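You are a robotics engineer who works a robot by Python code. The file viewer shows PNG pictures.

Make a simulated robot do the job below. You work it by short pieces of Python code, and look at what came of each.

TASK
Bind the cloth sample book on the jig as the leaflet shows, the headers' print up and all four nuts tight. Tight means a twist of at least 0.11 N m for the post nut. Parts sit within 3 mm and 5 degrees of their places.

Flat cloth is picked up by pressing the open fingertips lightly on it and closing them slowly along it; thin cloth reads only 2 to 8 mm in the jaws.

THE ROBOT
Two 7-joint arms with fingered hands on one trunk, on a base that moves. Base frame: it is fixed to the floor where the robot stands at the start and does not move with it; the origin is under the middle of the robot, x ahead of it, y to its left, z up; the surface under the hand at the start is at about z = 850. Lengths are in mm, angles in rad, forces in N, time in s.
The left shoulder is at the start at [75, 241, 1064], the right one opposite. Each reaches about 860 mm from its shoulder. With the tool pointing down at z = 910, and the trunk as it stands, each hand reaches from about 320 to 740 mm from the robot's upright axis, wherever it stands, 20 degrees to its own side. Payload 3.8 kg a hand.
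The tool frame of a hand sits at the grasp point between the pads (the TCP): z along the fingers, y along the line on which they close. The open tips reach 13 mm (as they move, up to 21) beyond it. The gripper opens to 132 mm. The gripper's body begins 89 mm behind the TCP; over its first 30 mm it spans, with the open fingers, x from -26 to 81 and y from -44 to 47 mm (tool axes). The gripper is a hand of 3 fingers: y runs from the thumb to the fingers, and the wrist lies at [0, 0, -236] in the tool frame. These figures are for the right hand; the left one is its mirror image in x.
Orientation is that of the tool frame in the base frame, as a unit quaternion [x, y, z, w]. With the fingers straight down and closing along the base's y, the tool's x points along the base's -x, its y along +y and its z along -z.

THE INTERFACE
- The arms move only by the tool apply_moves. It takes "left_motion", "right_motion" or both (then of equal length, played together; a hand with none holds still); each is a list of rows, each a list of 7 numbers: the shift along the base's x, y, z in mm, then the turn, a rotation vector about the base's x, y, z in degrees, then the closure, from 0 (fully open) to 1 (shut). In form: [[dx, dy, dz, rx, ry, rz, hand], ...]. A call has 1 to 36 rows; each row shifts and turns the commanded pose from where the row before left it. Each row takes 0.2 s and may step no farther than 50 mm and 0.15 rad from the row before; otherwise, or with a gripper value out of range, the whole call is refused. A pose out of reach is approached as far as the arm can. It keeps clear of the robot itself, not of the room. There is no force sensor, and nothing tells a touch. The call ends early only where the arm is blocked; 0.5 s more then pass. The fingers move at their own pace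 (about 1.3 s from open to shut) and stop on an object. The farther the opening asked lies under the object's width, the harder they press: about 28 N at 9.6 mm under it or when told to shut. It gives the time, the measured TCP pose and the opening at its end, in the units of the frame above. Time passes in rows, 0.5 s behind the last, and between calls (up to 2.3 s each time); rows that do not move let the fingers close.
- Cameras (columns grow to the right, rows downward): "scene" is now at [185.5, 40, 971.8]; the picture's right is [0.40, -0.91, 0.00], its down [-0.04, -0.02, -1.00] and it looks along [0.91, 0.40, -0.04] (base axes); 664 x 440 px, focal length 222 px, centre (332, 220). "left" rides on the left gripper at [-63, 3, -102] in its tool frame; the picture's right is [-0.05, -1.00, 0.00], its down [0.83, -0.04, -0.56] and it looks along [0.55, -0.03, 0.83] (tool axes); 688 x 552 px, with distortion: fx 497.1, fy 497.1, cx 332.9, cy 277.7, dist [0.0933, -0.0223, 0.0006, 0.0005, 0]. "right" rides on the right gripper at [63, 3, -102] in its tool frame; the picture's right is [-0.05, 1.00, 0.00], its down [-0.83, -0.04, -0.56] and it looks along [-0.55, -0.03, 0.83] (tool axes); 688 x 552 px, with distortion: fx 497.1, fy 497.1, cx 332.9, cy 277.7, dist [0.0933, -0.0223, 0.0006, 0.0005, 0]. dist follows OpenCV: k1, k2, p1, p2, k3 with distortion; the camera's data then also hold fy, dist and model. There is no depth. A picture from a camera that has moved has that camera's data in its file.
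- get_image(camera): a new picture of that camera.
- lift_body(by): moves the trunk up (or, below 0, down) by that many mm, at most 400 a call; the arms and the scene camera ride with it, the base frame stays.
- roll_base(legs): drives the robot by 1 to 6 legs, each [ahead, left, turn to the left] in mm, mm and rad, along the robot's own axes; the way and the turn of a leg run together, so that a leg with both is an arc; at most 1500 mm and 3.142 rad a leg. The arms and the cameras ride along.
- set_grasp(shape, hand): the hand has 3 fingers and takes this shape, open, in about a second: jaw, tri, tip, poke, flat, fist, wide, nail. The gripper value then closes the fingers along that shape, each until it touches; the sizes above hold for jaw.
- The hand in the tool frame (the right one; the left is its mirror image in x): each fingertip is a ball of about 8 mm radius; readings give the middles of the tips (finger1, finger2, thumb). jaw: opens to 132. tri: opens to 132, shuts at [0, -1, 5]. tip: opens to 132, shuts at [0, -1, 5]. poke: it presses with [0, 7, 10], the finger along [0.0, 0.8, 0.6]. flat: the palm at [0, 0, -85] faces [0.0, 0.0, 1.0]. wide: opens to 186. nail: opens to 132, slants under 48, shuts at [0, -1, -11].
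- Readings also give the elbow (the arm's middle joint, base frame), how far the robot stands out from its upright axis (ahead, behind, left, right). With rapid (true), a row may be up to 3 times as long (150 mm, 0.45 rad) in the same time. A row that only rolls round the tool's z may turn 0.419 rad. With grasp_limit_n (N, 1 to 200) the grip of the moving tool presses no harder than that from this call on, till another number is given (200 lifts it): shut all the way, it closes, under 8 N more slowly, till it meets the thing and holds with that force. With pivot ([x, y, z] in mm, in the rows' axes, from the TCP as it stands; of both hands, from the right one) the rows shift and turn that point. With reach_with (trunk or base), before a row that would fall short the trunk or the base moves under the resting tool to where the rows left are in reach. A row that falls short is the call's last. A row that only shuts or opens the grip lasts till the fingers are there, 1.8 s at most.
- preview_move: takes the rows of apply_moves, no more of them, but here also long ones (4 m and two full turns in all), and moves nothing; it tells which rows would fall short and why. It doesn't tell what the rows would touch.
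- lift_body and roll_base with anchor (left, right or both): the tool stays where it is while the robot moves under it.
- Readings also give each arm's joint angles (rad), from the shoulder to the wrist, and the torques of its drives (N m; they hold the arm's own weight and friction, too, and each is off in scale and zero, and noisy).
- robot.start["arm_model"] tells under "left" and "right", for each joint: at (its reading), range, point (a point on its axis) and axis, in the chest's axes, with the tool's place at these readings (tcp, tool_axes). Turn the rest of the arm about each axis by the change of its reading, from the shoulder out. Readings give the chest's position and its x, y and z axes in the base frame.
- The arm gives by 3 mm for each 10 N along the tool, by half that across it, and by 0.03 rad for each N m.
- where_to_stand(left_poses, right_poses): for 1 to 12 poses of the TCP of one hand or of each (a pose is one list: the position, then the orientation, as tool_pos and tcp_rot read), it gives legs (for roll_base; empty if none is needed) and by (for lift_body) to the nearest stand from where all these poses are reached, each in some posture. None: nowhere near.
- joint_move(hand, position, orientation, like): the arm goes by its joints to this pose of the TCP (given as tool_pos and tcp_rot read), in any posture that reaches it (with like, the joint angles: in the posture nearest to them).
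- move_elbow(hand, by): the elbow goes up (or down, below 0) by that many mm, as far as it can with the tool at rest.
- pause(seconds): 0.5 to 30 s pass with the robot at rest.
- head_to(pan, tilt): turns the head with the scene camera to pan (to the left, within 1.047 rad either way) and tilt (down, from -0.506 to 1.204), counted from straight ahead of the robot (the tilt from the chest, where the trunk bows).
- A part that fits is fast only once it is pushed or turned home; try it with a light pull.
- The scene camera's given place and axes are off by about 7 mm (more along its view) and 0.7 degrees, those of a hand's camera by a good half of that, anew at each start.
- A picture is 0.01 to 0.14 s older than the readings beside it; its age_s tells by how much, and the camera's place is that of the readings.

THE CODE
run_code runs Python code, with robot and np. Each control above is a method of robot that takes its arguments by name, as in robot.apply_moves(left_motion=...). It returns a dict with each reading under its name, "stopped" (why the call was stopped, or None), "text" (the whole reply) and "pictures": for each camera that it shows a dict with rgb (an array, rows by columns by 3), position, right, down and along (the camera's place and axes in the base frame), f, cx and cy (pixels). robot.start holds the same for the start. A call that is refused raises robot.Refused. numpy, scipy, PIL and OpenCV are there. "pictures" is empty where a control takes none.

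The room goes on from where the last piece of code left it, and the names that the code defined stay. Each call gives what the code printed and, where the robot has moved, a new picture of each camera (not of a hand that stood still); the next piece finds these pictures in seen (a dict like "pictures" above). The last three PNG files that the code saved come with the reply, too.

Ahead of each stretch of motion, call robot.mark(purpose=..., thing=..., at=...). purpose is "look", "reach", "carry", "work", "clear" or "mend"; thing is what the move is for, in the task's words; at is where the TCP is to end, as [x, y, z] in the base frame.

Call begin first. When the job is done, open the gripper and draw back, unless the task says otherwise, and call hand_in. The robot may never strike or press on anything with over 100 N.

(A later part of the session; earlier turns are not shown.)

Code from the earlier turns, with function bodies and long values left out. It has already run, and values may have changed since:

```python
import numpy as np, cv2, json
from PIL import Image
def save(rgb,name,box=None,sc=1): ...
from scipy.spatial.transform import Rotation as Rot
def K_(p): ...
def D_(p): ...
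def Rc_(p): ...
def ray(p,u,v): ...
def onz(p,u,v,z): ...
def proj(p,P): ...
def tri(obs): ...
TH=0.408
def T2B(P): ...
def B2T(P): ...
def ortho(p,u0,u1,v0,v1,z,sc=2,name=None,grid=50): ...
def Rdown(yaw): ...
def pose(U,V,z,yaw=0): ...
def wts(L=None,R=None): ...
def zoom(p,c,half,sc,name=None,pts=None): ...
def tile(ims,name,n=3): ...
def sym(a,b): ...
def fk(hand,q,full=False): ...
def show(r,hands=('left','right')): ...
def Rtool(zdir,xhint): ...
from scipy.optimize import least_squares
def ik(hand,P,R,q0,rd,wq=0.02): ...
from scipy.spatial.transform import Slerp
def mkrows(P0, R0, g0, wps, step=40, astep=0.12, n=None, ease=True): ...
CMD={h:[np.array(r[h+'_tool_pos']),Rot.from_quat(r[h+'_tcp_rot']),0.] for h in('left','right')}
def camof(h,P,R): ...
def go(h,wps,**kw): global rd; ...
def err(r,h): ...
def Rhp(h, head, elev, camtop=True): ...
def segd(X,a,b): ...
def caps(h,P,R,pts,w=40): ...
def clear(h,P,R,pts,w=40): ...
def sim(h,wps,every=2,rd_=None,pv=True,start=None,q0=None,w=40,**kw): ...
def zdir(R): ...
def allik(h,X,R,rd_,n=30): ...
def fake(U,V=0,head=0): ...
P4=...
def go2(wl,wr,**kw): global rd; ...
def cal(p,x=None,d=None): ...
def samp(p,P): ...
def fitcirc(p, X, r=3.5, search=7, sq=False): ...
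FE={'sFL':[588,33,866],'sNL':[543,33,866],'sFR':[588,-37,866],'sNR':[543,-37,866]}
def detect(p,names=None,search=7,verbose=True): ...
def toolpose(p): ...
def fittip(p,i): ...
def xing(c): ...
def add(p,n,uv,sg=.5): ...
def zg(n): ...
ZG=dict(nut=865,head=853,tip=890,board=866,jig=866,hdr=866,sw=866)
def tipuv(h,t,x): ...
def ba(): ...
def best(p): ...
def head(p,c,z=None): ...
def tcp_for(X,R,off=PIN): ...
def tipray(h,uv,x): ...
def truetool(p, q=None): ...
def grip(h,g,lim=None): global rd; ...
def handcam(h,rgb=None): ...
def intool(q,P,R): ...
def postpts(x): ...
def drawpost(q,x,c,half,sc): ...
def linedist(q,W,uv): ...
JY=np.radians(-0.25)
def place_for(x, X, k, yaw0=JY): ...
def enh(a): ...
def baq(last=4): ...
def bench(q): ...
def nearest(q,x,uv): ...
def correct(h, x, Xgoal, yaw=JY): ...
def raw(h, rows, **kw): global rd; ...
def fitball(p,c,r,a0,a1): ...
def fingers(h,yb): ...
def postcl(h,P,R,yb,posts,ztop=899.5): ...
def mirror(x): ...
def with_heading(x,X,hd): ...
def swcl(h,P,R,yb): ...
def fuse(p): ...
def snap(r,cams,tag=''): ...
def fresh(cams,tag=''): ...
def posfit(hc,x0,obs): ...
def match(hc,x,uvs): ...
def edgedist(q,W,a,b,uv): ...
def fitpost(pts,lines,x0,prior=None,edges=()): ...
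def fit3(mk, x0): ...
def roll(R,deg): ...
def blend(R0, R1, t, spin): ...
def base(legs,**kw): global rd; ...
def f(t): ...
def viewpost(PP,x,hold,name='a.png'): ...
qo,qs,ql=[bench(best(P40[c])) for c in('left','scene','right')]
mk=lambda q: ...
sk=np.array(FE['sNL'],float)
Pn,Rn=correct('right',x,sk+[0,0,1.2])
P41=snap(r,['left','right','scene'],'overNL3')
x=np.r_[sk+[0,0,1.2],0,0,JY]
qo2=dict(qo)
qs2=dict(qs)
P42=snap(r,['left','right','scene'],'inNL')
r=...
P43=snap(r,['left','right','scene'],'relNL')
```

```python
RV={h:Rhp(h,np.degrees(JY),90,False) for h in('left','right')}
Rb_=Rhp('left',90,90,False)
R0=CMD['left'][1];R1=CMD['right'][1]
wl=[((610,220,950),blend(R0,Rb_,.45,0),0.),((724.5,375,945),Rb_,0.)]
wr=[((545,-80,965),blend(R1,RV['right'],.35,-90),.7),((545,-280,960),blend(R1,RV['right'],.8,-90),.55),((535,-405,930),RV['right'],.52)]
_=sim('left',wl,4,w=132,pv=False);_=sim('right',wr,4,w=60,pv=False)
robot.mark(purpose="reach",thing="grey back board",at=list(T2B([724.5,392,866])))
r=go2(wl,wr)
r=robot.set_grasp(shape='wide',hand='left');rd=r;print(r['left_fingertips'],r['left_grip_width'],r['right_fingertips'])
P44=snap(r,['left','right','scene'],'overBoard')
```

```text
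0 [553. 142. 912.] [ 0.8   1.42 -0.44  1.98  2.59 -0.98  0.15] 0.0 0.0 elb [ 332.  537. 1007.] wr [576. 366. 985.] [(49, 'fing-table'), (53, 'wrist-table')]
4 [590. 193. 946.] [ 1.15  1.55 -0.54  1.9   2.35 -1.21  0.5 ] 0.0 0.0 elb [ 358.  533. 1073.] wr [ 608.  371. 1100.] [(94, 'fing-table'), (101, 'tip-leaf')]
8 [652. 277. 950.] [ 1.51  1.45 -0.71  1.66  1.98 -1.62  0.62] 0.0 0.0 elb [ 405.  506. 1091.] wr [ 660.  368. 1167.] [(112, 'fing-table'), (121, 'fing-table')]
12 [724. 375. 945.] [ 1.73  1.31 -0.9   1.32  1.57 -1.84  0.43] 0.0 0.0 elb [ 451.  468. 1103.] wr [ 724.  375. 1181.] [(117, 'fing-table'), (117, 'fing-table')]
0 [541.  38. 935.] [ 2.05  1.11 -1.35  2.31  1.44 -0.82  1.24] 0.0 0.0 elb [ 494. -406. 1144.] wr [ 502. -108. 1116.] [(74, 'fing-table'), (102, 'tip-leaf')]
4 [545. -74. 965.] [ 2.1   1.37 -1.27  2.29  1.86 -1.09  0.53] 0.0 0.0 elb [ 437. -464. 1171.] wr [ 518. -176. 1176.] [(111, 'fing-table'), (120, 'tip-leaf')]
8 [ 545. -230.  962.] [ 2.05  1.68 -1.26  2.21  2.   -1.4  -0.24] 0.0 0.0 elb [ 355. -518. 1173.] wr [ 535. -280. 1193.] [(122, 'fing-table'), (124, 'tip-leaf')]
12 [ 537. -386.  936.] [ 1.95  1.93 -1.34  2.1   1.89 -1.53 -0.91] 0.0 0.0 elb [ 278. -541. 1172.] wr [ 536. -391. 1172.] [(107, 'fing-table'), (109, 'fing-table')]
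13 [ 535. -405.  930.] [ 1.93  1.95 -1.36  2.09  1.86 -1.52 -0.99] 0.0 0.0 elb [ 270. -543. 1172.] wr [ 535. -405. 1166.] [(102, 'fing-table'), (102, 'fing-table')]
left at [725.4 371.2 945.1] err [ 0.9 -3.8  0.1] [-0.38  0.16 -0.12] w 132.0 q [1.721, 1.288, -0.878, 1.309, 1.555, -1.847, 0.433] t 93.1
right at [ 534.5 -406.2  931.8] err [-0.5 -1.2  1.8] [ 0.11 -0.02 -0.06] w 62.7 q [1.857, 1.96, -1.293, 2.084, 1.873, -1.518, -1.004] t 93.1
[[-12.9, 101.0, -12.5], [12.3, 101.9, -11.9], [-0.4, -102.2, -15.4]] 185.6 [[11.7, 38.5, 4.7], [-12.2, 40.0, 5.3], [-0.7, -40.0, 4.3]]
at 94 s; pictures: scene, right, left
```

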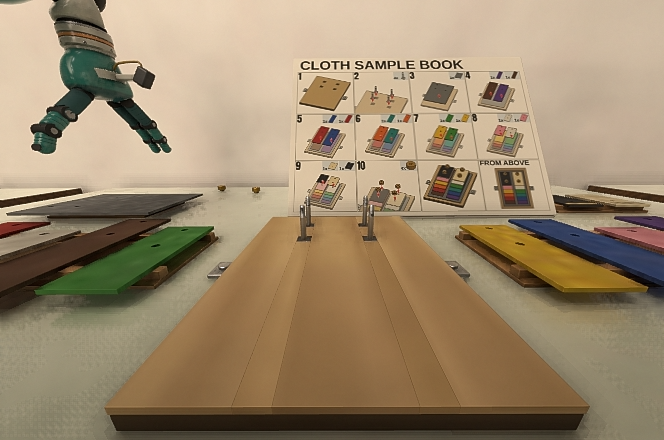

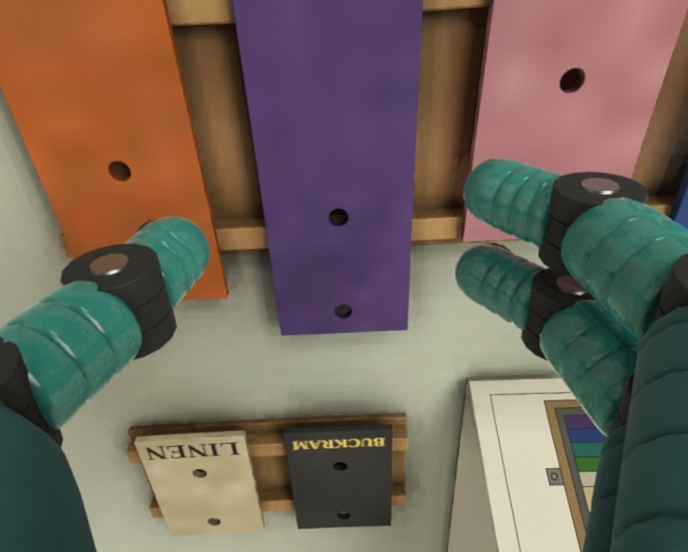

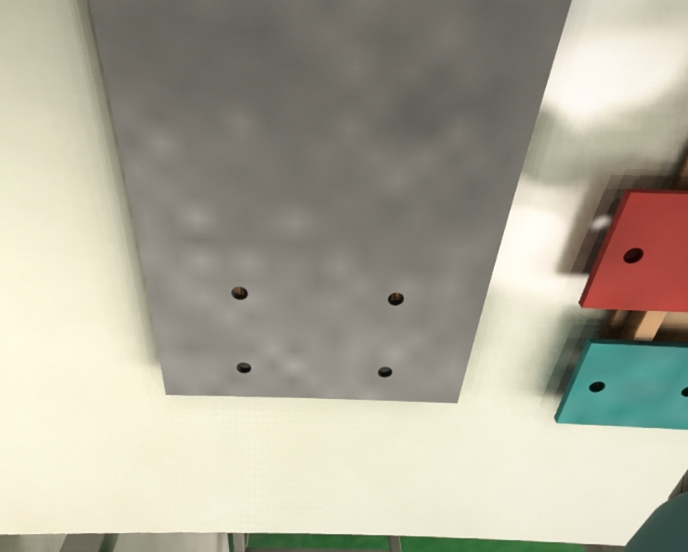

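```python
FE['boardC']=[760,478,866];FE['boardD']=[690,478,866]
detect(P44['left'],['boardA','boardB','boardC','boardD','redF','tealF'],8)
detect(P44['right'],['purpleF','purpleN','pinkN','orangeN','blackN','creamN','creamF'],5)
baq(2);print({n:np.round(FE[n],1).tolist() for n in FE if n[:5] in('board','redF','tealF','purpl')})
def fitedge(q,A,B,z,w=3.,n=40,sign=0):
    # straight edge near the bench segment A-B on the plane z: returns points on it
    A=np.array(A,float);B=np.array(B,float);d=(B-A)/np.linalg.norm(B-A);nn=np.array([-d[1],d[0]]);t=np.arange(-w,w,.05)
    X=A+np.linspace(0,1,n)[:,None,None]*(B-A)+t[None,:,None]*nn
    c,ok=samp(q,np.concatenate([X,np.full(X.shape[:2]+(1,),z)],-1))
    from scipy.ndimage import gaussian_filter1d
    g=np.linalg.norm(gaussian_filter1d(c,4,axis=1,order=1),axis=2);k=g.argmax(1);good=ok.all(1)&(k>2)&(k<len(t)-3)
    s_=np.linspace(0,1,n)[good];o=least_squares(lambda x:x[0]+(x[1]-x[0])*s_-t[k][good],[np.median(t[k][good])]*2,loss='cauchy',f_scale=.15)
    return A+o.x[0]*nn,B+o.x[1]*nn,np.median(abs(o.fun))
q=best(P44['left']);zb=ZG['board']
print(fitedge(q,[799.5,350],[799.5,480],zb),fitedge(q,[649.5,350],[649.5,480],zb),fitedge(q,[660,492],[790,492],zb,5),sep='\n')
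Pt,Rt=truetool(P44['left']);print('off',B2T(Pt-CMD['left'][0]))
```

```text
96 left overBoard boardA(759.4,433.2 r3.52 e0.04) boardB(689.5,433.4 r3.49 e0.05) boardC(759.5,478.1 r3.45 e0.04) boardD(689.7,478.2 r3.48 e0.04) redF(593.4,407.4 r3.73 e0.03) tealF(582.7,483.6 r3.63 e0.04)
97 right overBoard purpleF(603.2,-404.7 r3.72 e0.04) purpleN(558.4,-404.6 r3.68 e0.03) pinkN(515.1,-328.5 r3.64 e0.05) orangeN(536.3,-480.3 r3.68 e0.04) blackN(708.7,-410.9 r3.66 e0.09) creamN(708.7,-487.0 r3.69 e0.06) creamF(753.9,-487.0 r3.64 e0.13)
96 left overBoard 6 rms 0.01 d [-0.09 -0.35 -0.22  0.02 -0.01  0.01]
97 right overBoard 7 rms 0.04 d [-0.49 -0.32 -0.59  0.05 -0.06  0.08]
scene [ -6.33  -3.21 -10.83  -0.48  -0.21   0.14]
left [ 2.4  -4.13 -2.22  0.01  0.39  0.28]
right [-1.07  1.28 -0.57 -0.06  0.45  0.  ]
{'nut': 863.88, 'head': 852.94, 'tip': 889.99, 'board': 864.99, 'jig': 863.59, 'hdr': 865.33, 'sw': 865.47} {'sFL': [591.42, 35.49], 'sNL': [546.3, 35.59], 'sFR': [591.22, -34.5], 'sNR': [546.12, -34.38]}
{'purpleF': [602.7, -405.4, 865.5], 'purpleN': [557.7, -405.2, 865.5], 'redF': [594.1, 406.5, 865.5], 'tealF': [583.5, 482.4, 865.5], 'boardA': [759.7, 433.4, 865.0], 'boardB': [689.5, 433.7, 865.0], 'boardC': [759.9, 478.6, 865.0], 'boardD': [689.7, 478.6, 865.0]}
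(array([800.81491728, 350.        ]), array([801.75376245, 480.        ]), np.float64(0.06110942967263344))
(array([649.04837841, 350.        ]), array([649.67675039, 480.        ]), np.float64(0.04894784290206719))
(array([660.        , 491.41220092]), array([790.       , 491.5167741]), np.float64(1.9258677271840348))
off [ 0.71264651 -4.30184457  0.68190311]
at 94 s; pictures: none, as the robot has not moved
```

```python
off=B2T(Pt-CMD['left'][0])*np.array([1,.7,1])
r=go('left',[(np.array([724.7,391,885])-off,Rb_,.13,25)]);print(r['left_fingertips']);P45=snap(r,['left','scene'],'atBoard')
detect(P45['left'],['boardA','boardB','boardC','boardD','redF','tealF'],5);baq(1)
Pt,Rt=truetool(P45['left']);print('true',B2T(Pt),'off',B2T(Pt-CMD['left'][0]),np.degrees(B2T((Rt*CMD['left'][1].inv()).as_rotvec())))
zoom(P45['scene'],(105,195),(105,45),7,'a.png');
```

```text
left at [724.6 391.3 885.1] err [ 0.7 -2.7  0.8] [-0.41  0.    0.04] w 164.5 q [1.627, 1.33, -0.935, 1.333, 1.564, -1.703, 0.393] t 95.2
[[-12.3, 88.0, -4.2], [11.6, 89.6, -5.1], [0.3, -91.4, -6.9]]
99 left atBoard boardA(759.2,433.6 r3.53 e0.04) boardB(689.3,433.9 r3.55 e0.04)
99 left atBoard 2 rms 0.02 d [-0.22 -0.27 -0.26  0.01 -0.01 -0.01]
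scene [ -6.3   -3.24 -10.92  -0.48  -0.23   0.14]
left [ 2.43 -4.16 -2.31 -0.01  0.38  0.27]
right [-1.09  1.31 -0.65 -0.06  0.46 -0.  ]
{'nut': 863.91, 'head': 853.01, 'tip': 890.05, 'board': 864.3, 'jig': 863.61, 'hdr': 865.4, 'sw': 865.54} {'sFL': [591.39, 35.52], 'sNL': [546.26, 35.61], 'sFR': [591.2, -34.49], 'sNR': [546.1, -34.38]}
true [724.54795188 392.83671902 884.80095464] off [ 0.56059839 -1.17457218  0.48285775] [-0.26783807  0.15388105 -0.09975698]
at 95 s; pictures: scene, left, a.png
```

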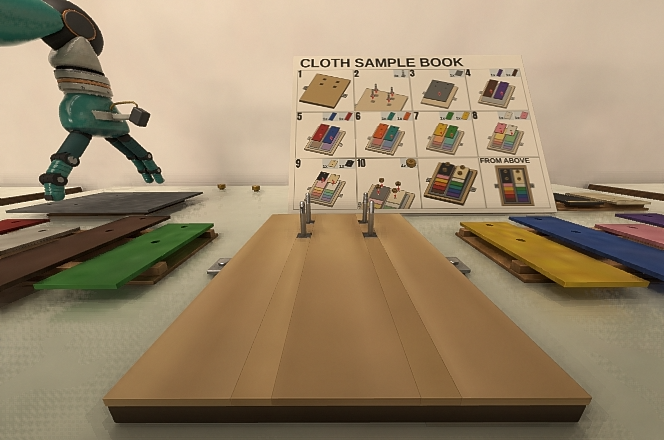

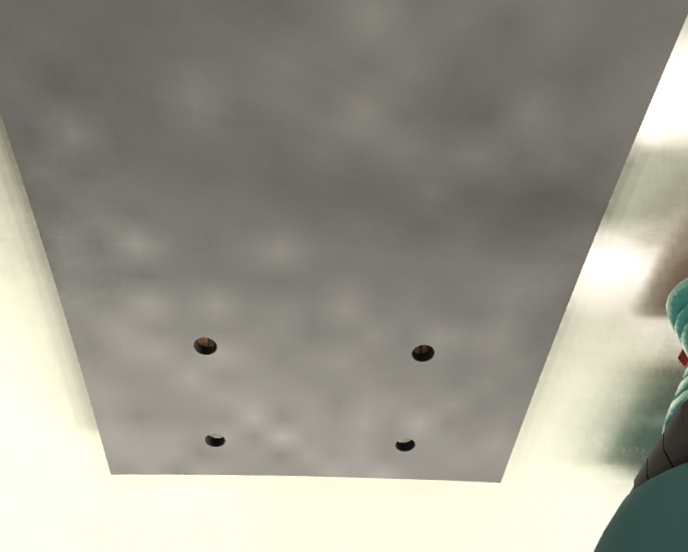

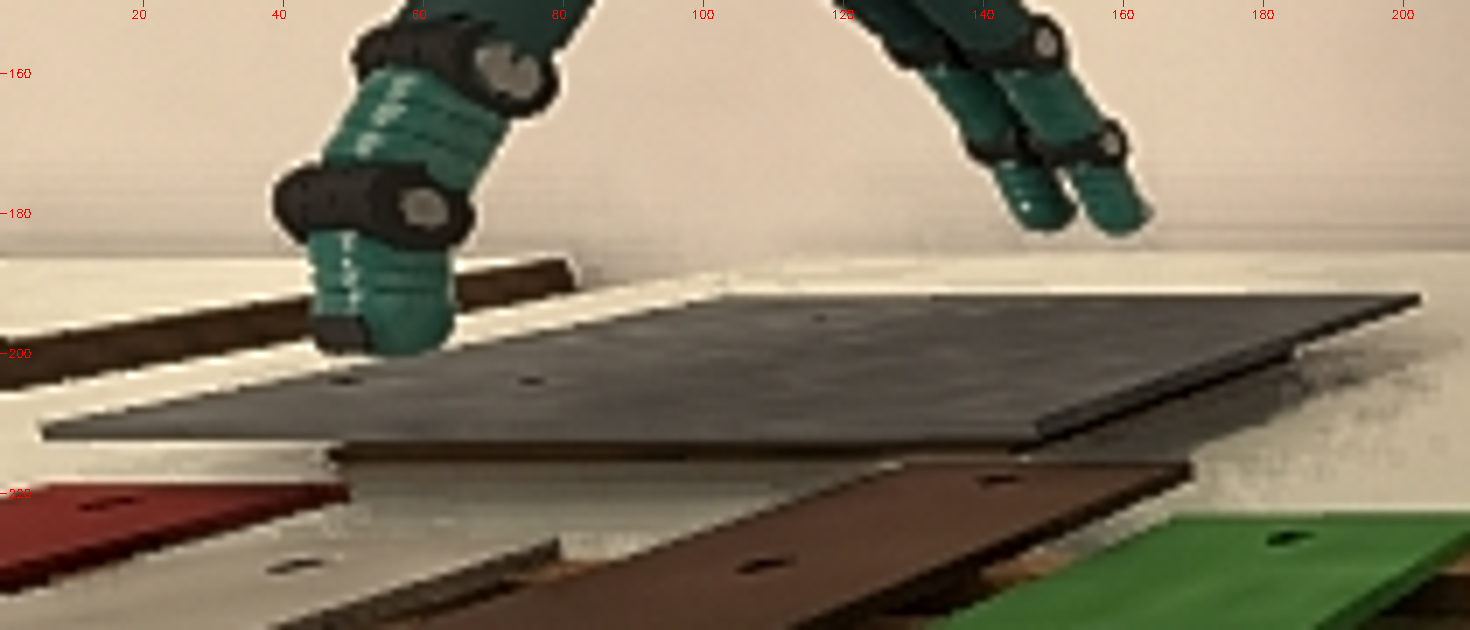

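```python
off=B2T(Pt-CMD['left'][0])
r=go('left',[(np.array([724.2,391.5,861.7])-off,Rb_,.14,12)])
r=grip('left',1.0,16);P46=snap(r,['left','scene'],'gripBoard')
zoom(P46['scene'],(105,195),(105,45),7,'a.png');
```

```text
left at [725.  389.3 861.5] err [ 1.3 -3.4  0.3] [-0.22  0.13 -0.12] w 160.4 q [1.587, 1.316, -0.939, 1.339, 1.548, -1.66, 0.398] t 96.1
left at [725.  391.4 863. ] err [ 1.4 -1.3  1.8] [-0.41  0.   -0.12] w 149.1 q [1.588, 1.318, -0.937, 1.339, 1.548, -1.662, 0.398] t 97.2
[[-11.9, 81.3, 1.2], [11.8, 81.0, 1.2], [0.8, -83.3, -1.1]]
at 97 s; pictures: scene, left, a.png
```

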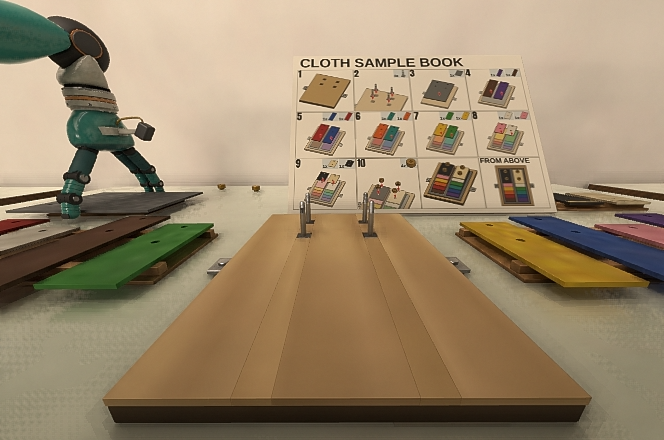

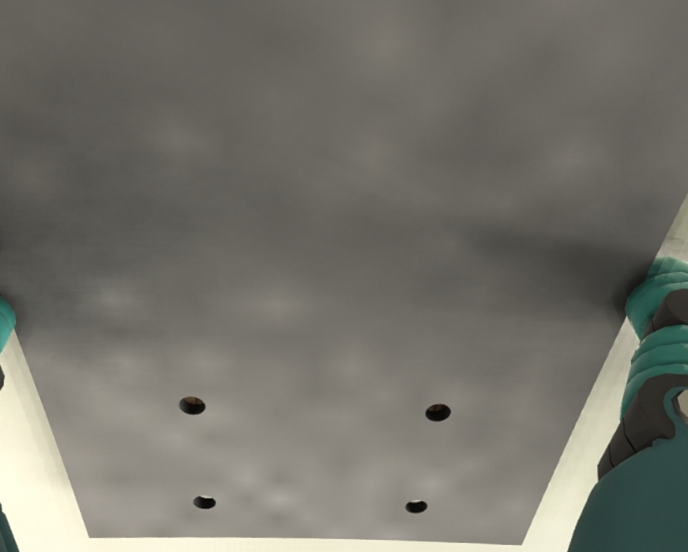

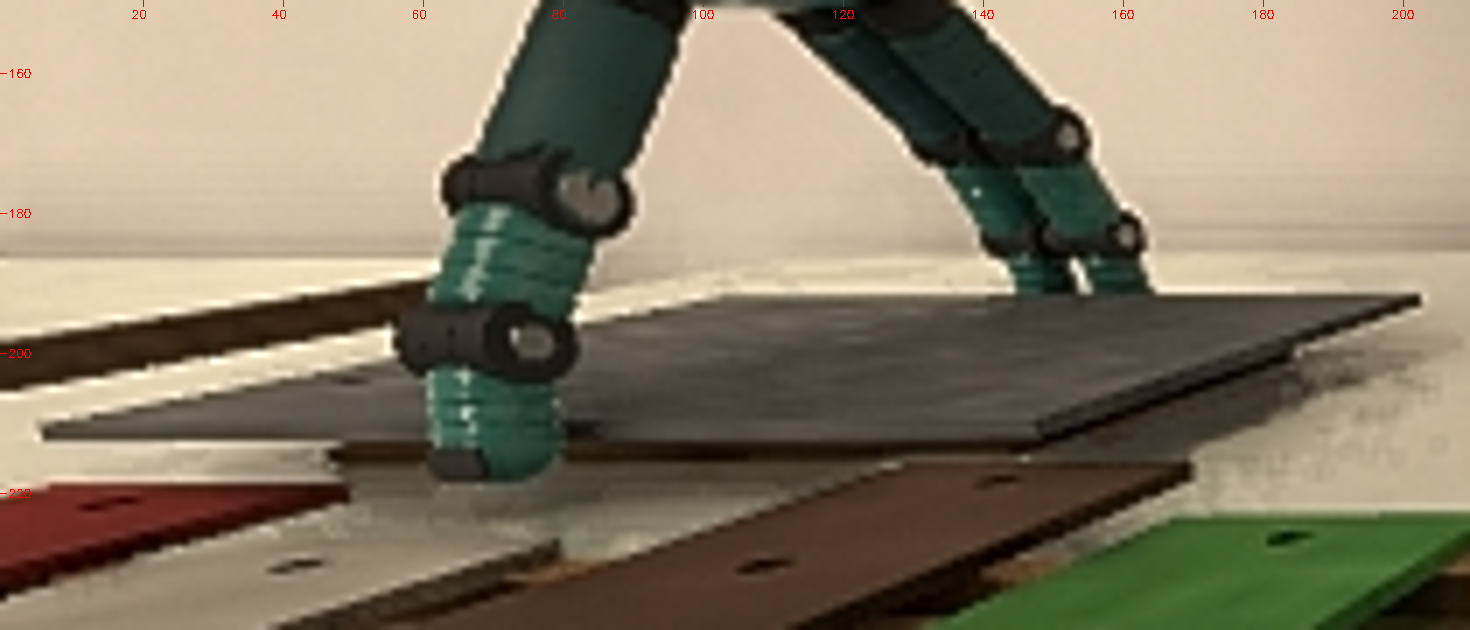

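```python
def partcam(hc,x):
    # hand camera in the part's frame, dressed so that the bench-frame tools work on it
    R=Rot.from_rotvec(x[3:6]);m=dict(hc);m['position']=T2B(R.inv().apply(hc['position']-x[:3]))
    for k in('right','down','along'): m[k]=T2B(R.inv().apply(hc[k]))
    return m
def inhand(h,p,x0,holes,edges,prior=(3,3,3,.05,.05,.05),search=3,verbose=True,name=None):
    # part frame: origin on the top face, x toward the hole end, y to the left, z up
    hc=handcam(h,p['rgb']);x=np.array(x0,float)
    for it in range(3):
        pc=partcam(hc,x);O=[];E=[];rad=[]
        for v in holes:
            f=fitcirc2(pc,[v[0],v[1],0],3.55,search if it==0 else 0)
            if f is not None and f[2]<.35: O.append(([v[0],v[1],0],proj(pc,T2B(f[0]))[0]));rad.append(round(f[1],2))
        for A,B in edges:
            try: a,b,e=fitedge(pc,A,B,0,2.5 if it==0 else 1.2)
            except Exception: continue
            if e<.15: E+=[(np.r_[A,0],np.r_[B,0],proj(pc,T2B(np.r_[c_,0]))[0]) for c_ in(a,b)]
        def f(x):
            W=postpts(x);o=[(proj(hc,W(v))[0]-uv)/.25 for v,uv in O]
            for A,B,uv in E:
                d=ray(hc,*uv);n=np.cross(d,W(B)-W(A));o.append([(W(A)-hc['position'])@n/np.linalg.norm(n)/.15])
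            dr=(Rot.from_rotvec(x[3:])*Rot.from_rotvec(x0[3:]).inv()).as_rotvec()
            return np.concatenate(o+[np.r_[x[:3]-x0[:3],dr]/prior])
        o=least_squares(f,x,loss='soft_l1',f_scale=2);x=o.x
    if verbose: print('inhand',len(O),'holes',rad,len(E)//2,'edges; shift',(x[:3]-x0[:3]).round(2),'turn',np.degrees((Rot.from_rotvec(x0[3:]).inv()*Rot.from_rotvec(x[3:])).as_rotvec()).round(2),'res',o.fun[:-6].round(1))
    if name:
        a=p['rgb'].copy();a=cv2.resize(a,None,fx=1.5,fy=1.5,interpolation=cv2.INTER_CUBIC);W=postpts(x);an=np.linspace(0,6.284,24)
        for v in holes: cv2.polylines(a,[np.round(((proj(hc,W(np.c_[v[0]+3.55*np.cos(an),v[1]+3.55*np.sin(an),0*an]))+.5)*1.5-.5)*16).astype(np.int32)],True,(255,0,255),1,cv2.LINE_AA,4)
        for A,B in edges: cv2.polylines(a,[np.round(((proj(hc,W(np.c_[np.linspace(A,B,9),np.zeros(9)]))+.5)*1.5-.5)*16).astype(np.int32)],False,(255,0,255),1,cv2.LINE_AA,4)
        Image.fromarray(a).save(name)
    return x
def fitcirc2(p,X,r=3.55,search=3):
    # rim of a hole, whatever shows through it: outermost strong change from the surrounding colour
    X=np.array(X,float)
    if search>0:
        g=np.arange(-search-r-3,search+r+3,.3);A,B=np.meshgrid(g,g,indexing='ij');c,ok=samp(p,np.stack([X[0]+A,X[1]+B,0*A+X[2]],-1))
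        if ok.mean()<.8: return None
        med=np.median(c.reshape(-1,3),0);G=np.minimum(np.linalg.norm(c-med,axis=2),.35*np.linalg.norm(med)+5).astype(np.float32)
        k=np.arange(-r-2.1,r+2.11,.3);rr=np.hypot(*np.meshgrid(k,k));ker=(rr<r)/(rr<r).sum()-((rr>r+.5)&(rr<r+2))/((rr>r+.5)&(rr<r+2)).sum()
        S=cv2.filter2D(G,-1,ker.astype(np.float32));S[np.hypot(A,B)>search]=-9;i=np.unravel_index(S.argmax(),S.shape);X[:2]+=[A[i],B[i]]
    for it in range(3):
        an=np.linspace(0,2*np.pi,60,endpoint=False);d=np.stack([np.cos(an),np.sin(an)],1);t=np.arange(r-1.3,r+2.2,.05)
        c,ok=samp(p,np.concatenate([X[:2]+t[None,:,None]*d[:,None,:],np.full((len(d),len(t),1),X[2])],-1))
        if not ok.all(): return None
        df=np.linalg.norm(c-c[:,-12:].mean(1)[:,None],axis=2);pts=[]
        for j in range(len(d)):
            m=df[j,10:34].max()
            if m<7: continue
            k=np.where(df[j]>m*.5)[0].max()
            if k<len(t)-1: pts.append(X[:2]+d[j]*(t[k]+.05*(df[j,k]-m*.5)/(df[j,k]-df[j,k+1])))
        pts=np.array(pts)
        if len(pts)<20: return None
        f=lambda x:np.r_[np.linalg.norm(pts-x[:2],axis=1)-x[2],(x[2]-r)*1.5]
        o=least_squares(f,[X[0],X[1],r],loss='cauchy',f_scale=.15);X[:2]=o.x[:2]
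    return X,o.x[2],np.median(abs(f(o.x)))
def part_in_tool(Pt,Rt,X,yaw):
    return np.r_[Rt.inv().apply(T2B(X)-Pt),(Rt.inv()*Rot.from_rotvec([0,0,TH+yaw])).as_rotvec()]
BH=[(0,35),(0,-35),(-45,35),(-45,-35)]   # origin midway between the far holes
xb0=part_in_tool(CMD['left'][0]+T2B(off),CMD['left'][1],[724.7,478.6,865],np.pi/2)
xb1=inhand('left',P46['left'],xb0,BH,[])
pc=partcam(handcam('left',P46['left']['rgb']),xb1);print(fitedge(pc,[-55,75],[5,75],0),fitedge(pc,[-55,-75],[5,-75],0),fitedge(pc,[13,65],[13,-65],0),sep='\n')
robot.mark(purpose="carry",thing="grey back board",at=list(T2B([505,0,872])))
r=raw('left',[[0,0,5,0,0,0,1],[0,0,12,0,0,0,1]]);P47=snap(r,['left','scene'],'liftBoard');print(r['left_fingertips'])
xb2=inhand('left',P47['left'],xb1,BH,[],name='a.png');print(xb2[:3])
```

```text
inhand 4 holes [np.float64(3.54), np.float64(3.54), np.float64(3.56), np.float64(3.57)] 0 edges; shift [ 0.59 -1.34  0.01] turn [-0.11 -0.24 -0.12] res [-0.1 -0.1  0.1  0.1  0.   0.1 -0.1 -0.1]
(array([-55.        ,  74.95618238]), array([ 5.        , 74.95980632]), np.float64(0.04065828670796956))
(array([-55., -75.]), array([  5., -75.]), np.float64(1.1012199068158362e-14))
(array([12.31003795, 65.        ]), array([ 14.54644047, -65.        ]), np.float64(1.358749234927222))
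left at [724.5 389.9 878.4] err [ 0.9 -2.7  0.2] [-0.48  0.1  -0.12] w 145.3 q [1.614, 1.323, -0.927, 1.335, 1.555, -1.698, 0.396] t 98.1
[[-11.8, 80.2, 2.0], [12.0, 79.5, 1.3], [-0.2, -83.1, 0.3]]
inhand 4 holes [np.float64(3.54), np.float64(3.55), np.float64(3.58), np.float64(3.56)] 0 edges; shift [-0.04 -0.41  2.22] turn [0.05 0.45 0.01] res [-0.2 -0.1  0.2  0.2  0.1  0.1 -0.2 -0.2]
[87.65430181 -1.25286142 -1.06435427]
at 98 s; pictures: scene, left, a.png
```

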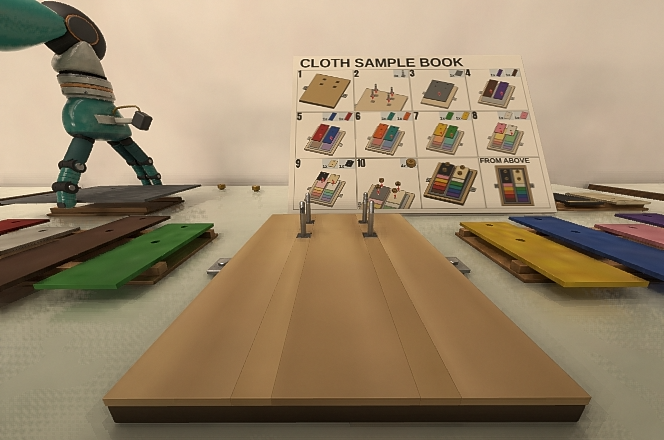

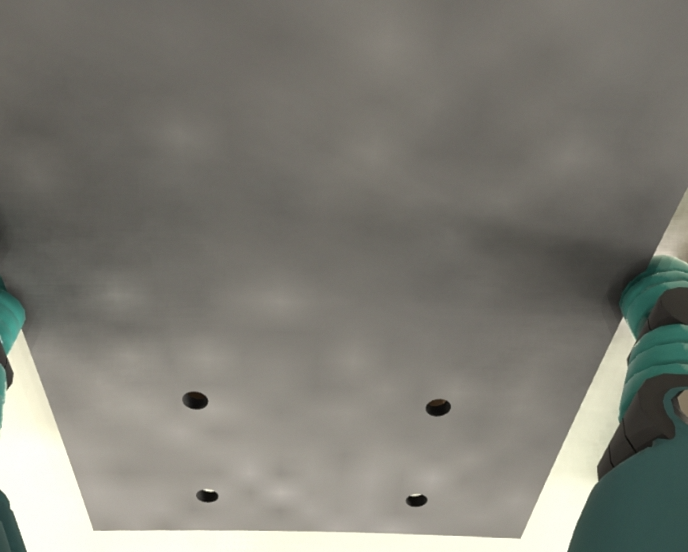

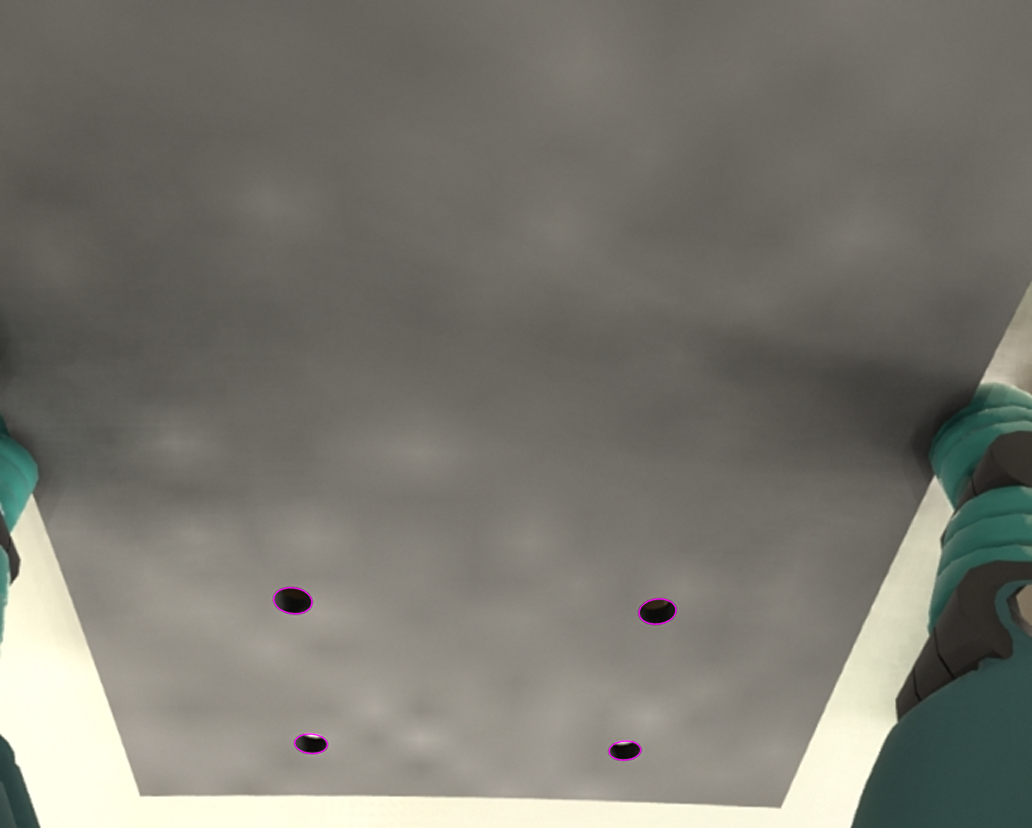

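```python
def pmid(): return (np.array(FE['sFL'],float)+FE['sFR'])/2
ZT=ZG['jig']+36.6
Pb,Rb2=place_for(xb2,np.r_[pmid()[:2],ZT+8.5],0);print(Pb)
R0=CMD['left'][1];sl=Slerp([0,1],Rot.concatenate([R0,Rb2]));g0=B2T(CMD['left'][0])
wl=[(g0+[-12,-12,25],sl(.04),1.),((615,250,922),sl(.45),1.),((522,95,922),sl(.9),1.),(Pb+[0,10,5],Rb2,1.),(Pb,Rb2,1.,20)]
Ro=Rhp('right',82,68,False);R1=CMD['right'][1]
wr=[((560,-290,950),blend(R1,Ro,.55,-80),.2),((580,-175,938),Ro,0.)]
c=camof('right',T2B(wr[-1][0]),Ro);print(B2T(c['position']).round(),proj(c,T2B([[591,-35,863],[546,-35,863],[591,35,908],[546,35,908],[546,-35,908]])).round())
_=sim('left',wl,4,w=150,pv=False,astep=.1);_=sim('right',wr,4,w=132,pv=False)
r=go2(wl,wr,astep=.1);P48=snap(r,['left','right','scene'],'hoverBoard');print(r['left_fingertips'])
xb3=inhand('left',P48['left'],xb2,BH,[]);print(xb3[:3])
```

```text
[ 5.03645004e+02 -5.28788208e-01  9.07327938e+02]
[ 564. -270. 1009.] [[359. 299.]
 [441. 290.]
 [379. 420.]
 [454. 415.]
 [454. 367.]]
0 [724. 393. 878.] [ 1.61  1.33 -0.93  1.35  1.55 -1.69  0.4 ] 0.0 0.0 elb [ 440.  481. 1079.] wr [ 724.  393. 1115.] [(50, 'fing-table'), (50, 'fing-table')]
4 [672. 332. 916.] [ 1.63  1.4  -0.88  1.66  1.64 -1.76  0.36] 0.0 0.0 elb [ 426.  492. 1095.] wr [ 672.  332. 1153.] [(88, 'fing-table'), (88, 'fing-table')]
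8 [616. 252. 922.] [ 1.66  1.35 -0.86  1.95  1.7  -1.78  0.31] 0.0 0.0 elb [ 437.  483. 1094.] wr [ 616.  252. 1158.] [(94, 'fing-table'), (94, 'fing-table')]
12 [563. 177. 922.] [ 1.72  1.22 -0.86  2.14  1.73 -1.8   0.27] 0.0 0.0 elb [ 469.  452. 1087.] wr [ 562.  177. 1158.] [(70, 'tip-leaf'), (78, 'fing-leaf')]
16 [518.  81. 922.] [ 1.84  0.92 -0.93  2.19  1.73 -1.82  0.25] 0.0 0.0 elb [ 523.  370. 1079.] wr [ 517.   81. 1158.] [(93, 'fing-table'), (94, 'fing-table')]
19 [504.  -1. 907.] [ 1.91  0.66 -1.03  2.07  1.65 -1.81  0.26] 0.0 0.0 elb [ 548.  286. 1073.] wr [ 5.030e+02 -1.000e+00  1.144e+03] [(79, 'fing-table'), (79, 'fing-table')]
0 [ 535. -405.  930.] [ 1.86  1.96 -1.29  2.09  1.87 -1.53 -1.  ] 0.0 0.0 elb [ 269. -542. 1171.] wr [ 535. -405. 1166.] [(102, 'fing-table'), (102, 'fing-table')]
4 [ 547. -352.  945.] [ 1.9   1.89 -1.25  2.11  1.95 -1.49 -1.28] 0.0 0.0 elb [ 289. -539. 1169.] wr [ 539. -375. 1180.] [(109, 'fing-table'), (120, 'tip-leaf')]
8 [ 561. -284.  950.] [ 1.92  1.77 -1.22  2.11  2.01 -1.41 -1.6 ] 0.0 0.0 elb [ 327. -530. 1164.] wr [ 553. -335. 1180.] [(69, 'tip-leaf'), (79, 'fing-leaf')]
12 [ 575. -206.  943.] [ 1.9   1.62 -1.19  2.14  1.99 -1.28 -1.88] 0.0 0.0 elb [ 371. -514. 1153.] wr [ 561. -284. 1166.] [(43, 'tip-leaf'), (51, 'fing-leaf')]
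14 [ 580. -175.  938.] [ 1.89  1.55 -1.18  2.13  1.97 -1.23 -1.99] 0.0 0.0 elb [ 391. -504. 1146.] wr [ 568. -263. 1157.] [(36, 'tip-leaf'), (43, 'fing-leaf')]
left at [503.    1.  908.3] err [-0.7  1.5  1. ] [-0.12  0.45 -0.17] w 144.3 q [1.948, 0.695, -1.084, 2.072, 1.677, -1.74, 0.244] t 102.3
right at [ 580.7 -175.9  938.8] err [ 0.7 -0.9  0.8] [-0.24  0.23 -0.03] w 131.3 q [1.965, 1.553, -1.286, 2.128, 1.984, -1.203, -2.009] t 102.3
[[-11.8, 80.2, 2.0], [12.0, 79.5, 1.3], [-0.1, -82.0, 0.0]]
inhand 4 holes [np.float64(3.59), np.float64(3.62), np.float64(3.6), np.float64(3.61)] 0 edges; shift [0.15 0.41 1.16] turn [-0.07  0.32 -0.01] res [ 0.  -0.1  0.   0.1 -0.   0.1 -0.  -0.1]
[87.80125062 -0.84065111  0.10037001]
at 102 s; pictures: scene, right, left
```

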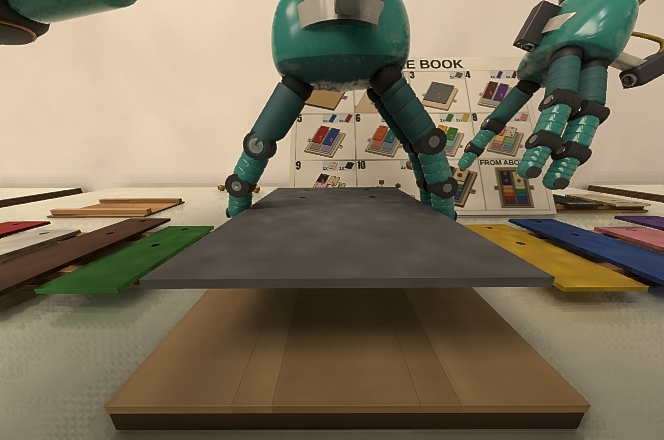

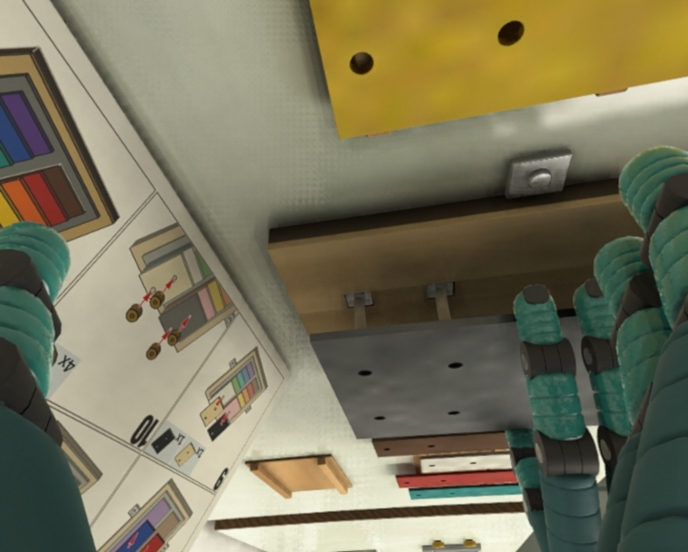

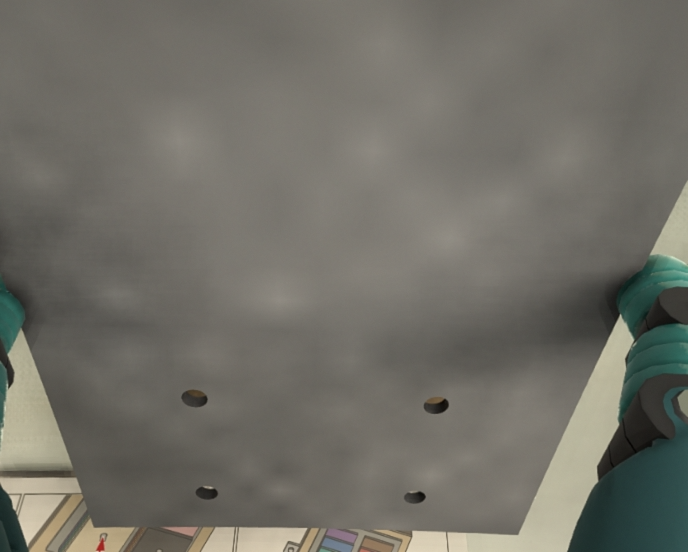

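```python
import inspect
save(P48['right']['rgb'],'a.png',None,1.6)
save(P48['scene']['rgb'],'b.png',(200,180,470,340),4)
save(P48['left']['rgb'],'c.png',None,1.2)
```

```text
at 102 s; pictures: a.png, b.png, c.png
```

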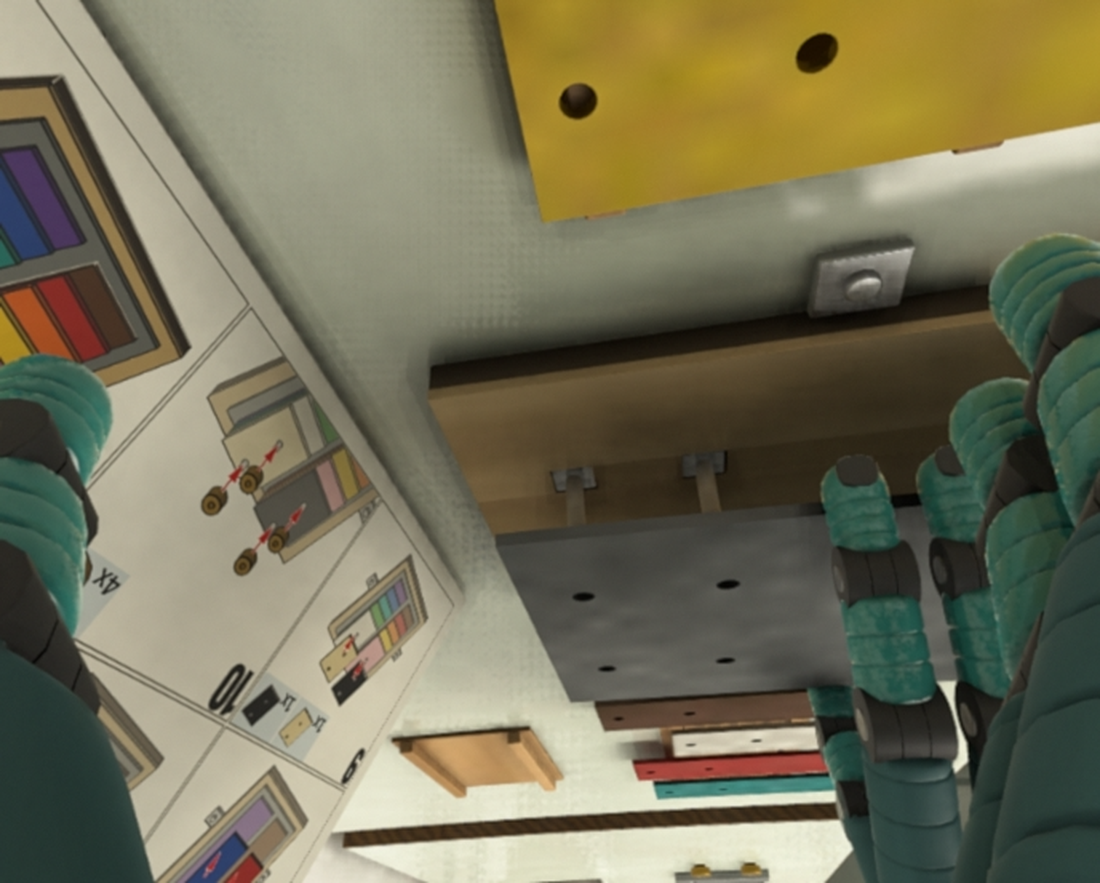

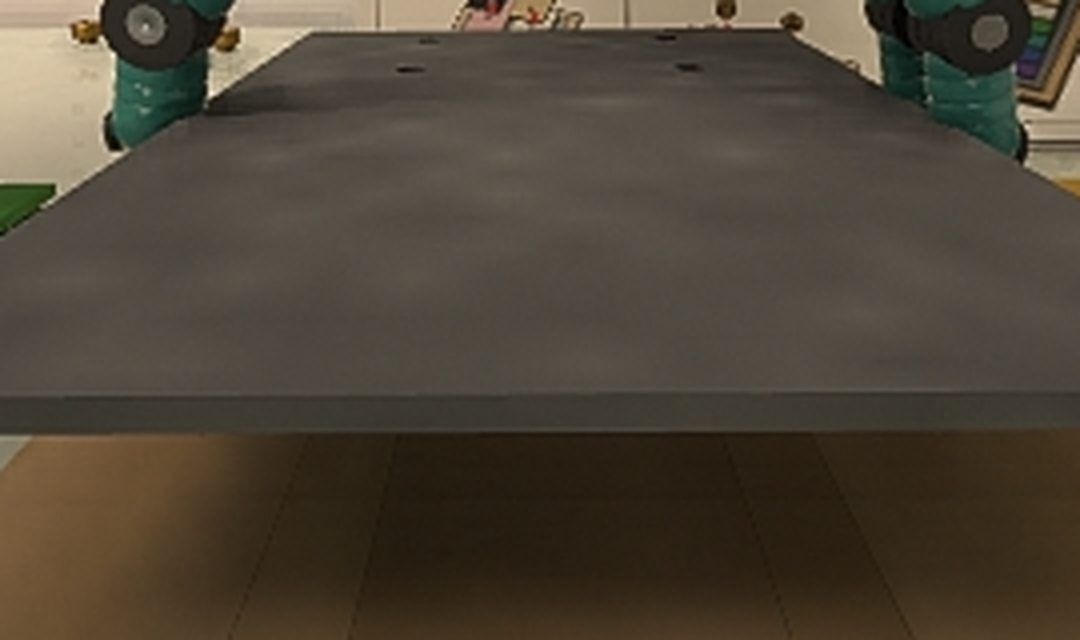

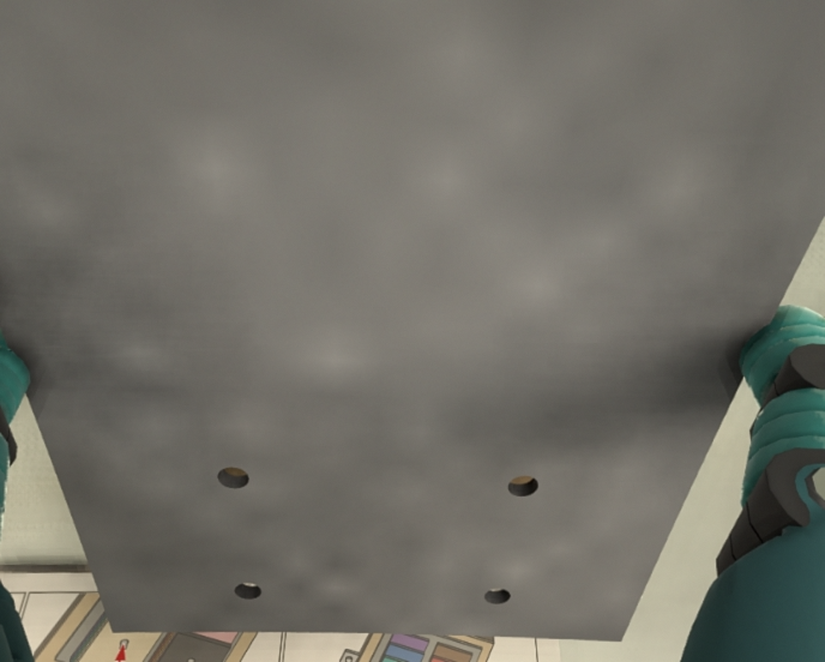

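```python
p=P48['right'];q=cal(p)
print(bench(q)['position'])
ims=[]
for n in['sFR','sNR']:
    uv=proj(q,T2B(FE[n]))[0];print(n,uv)
for c in[(359,302),(441,294)]:
    ims.append(zoom(dict(rgb=enh(p['rgb'][:, :])),c,26,10))
tile(ims,'a.png',2)
ims=[zoom(p,c,14,14) for c in[(365,372),(455,365),(379,418),(454,413)]]
tile(ims,'b.png',2)
zoom(p,(450,470),(110,50),5,'c.png')
detect(p,['yellowF','yellowN','brownF','brownN','redF','redN','tealF','whiteF','whiteN'])
```

```text
[ 565.7226867  -270.3172237  1011.74846542]
sFR [356.5067762  298.41676829]
sNR [438.21500692 288.80750233]
106 right hoverBoard yellowF(569.7,-176.3 r3.69 e0.02) yellowN(524.6,-176.3 r3.70 e0.03) brownN(557.0,256.2 r3.53 e0.17) tealF(580.4,486.7 r3.56 e0.19) whiteF(558.4,337.1 r3.60 e0.21) whiteN(512.7,335.9 r3.66 e0.28)
at 102 s; pictures: a.png, b.png, c.png
```

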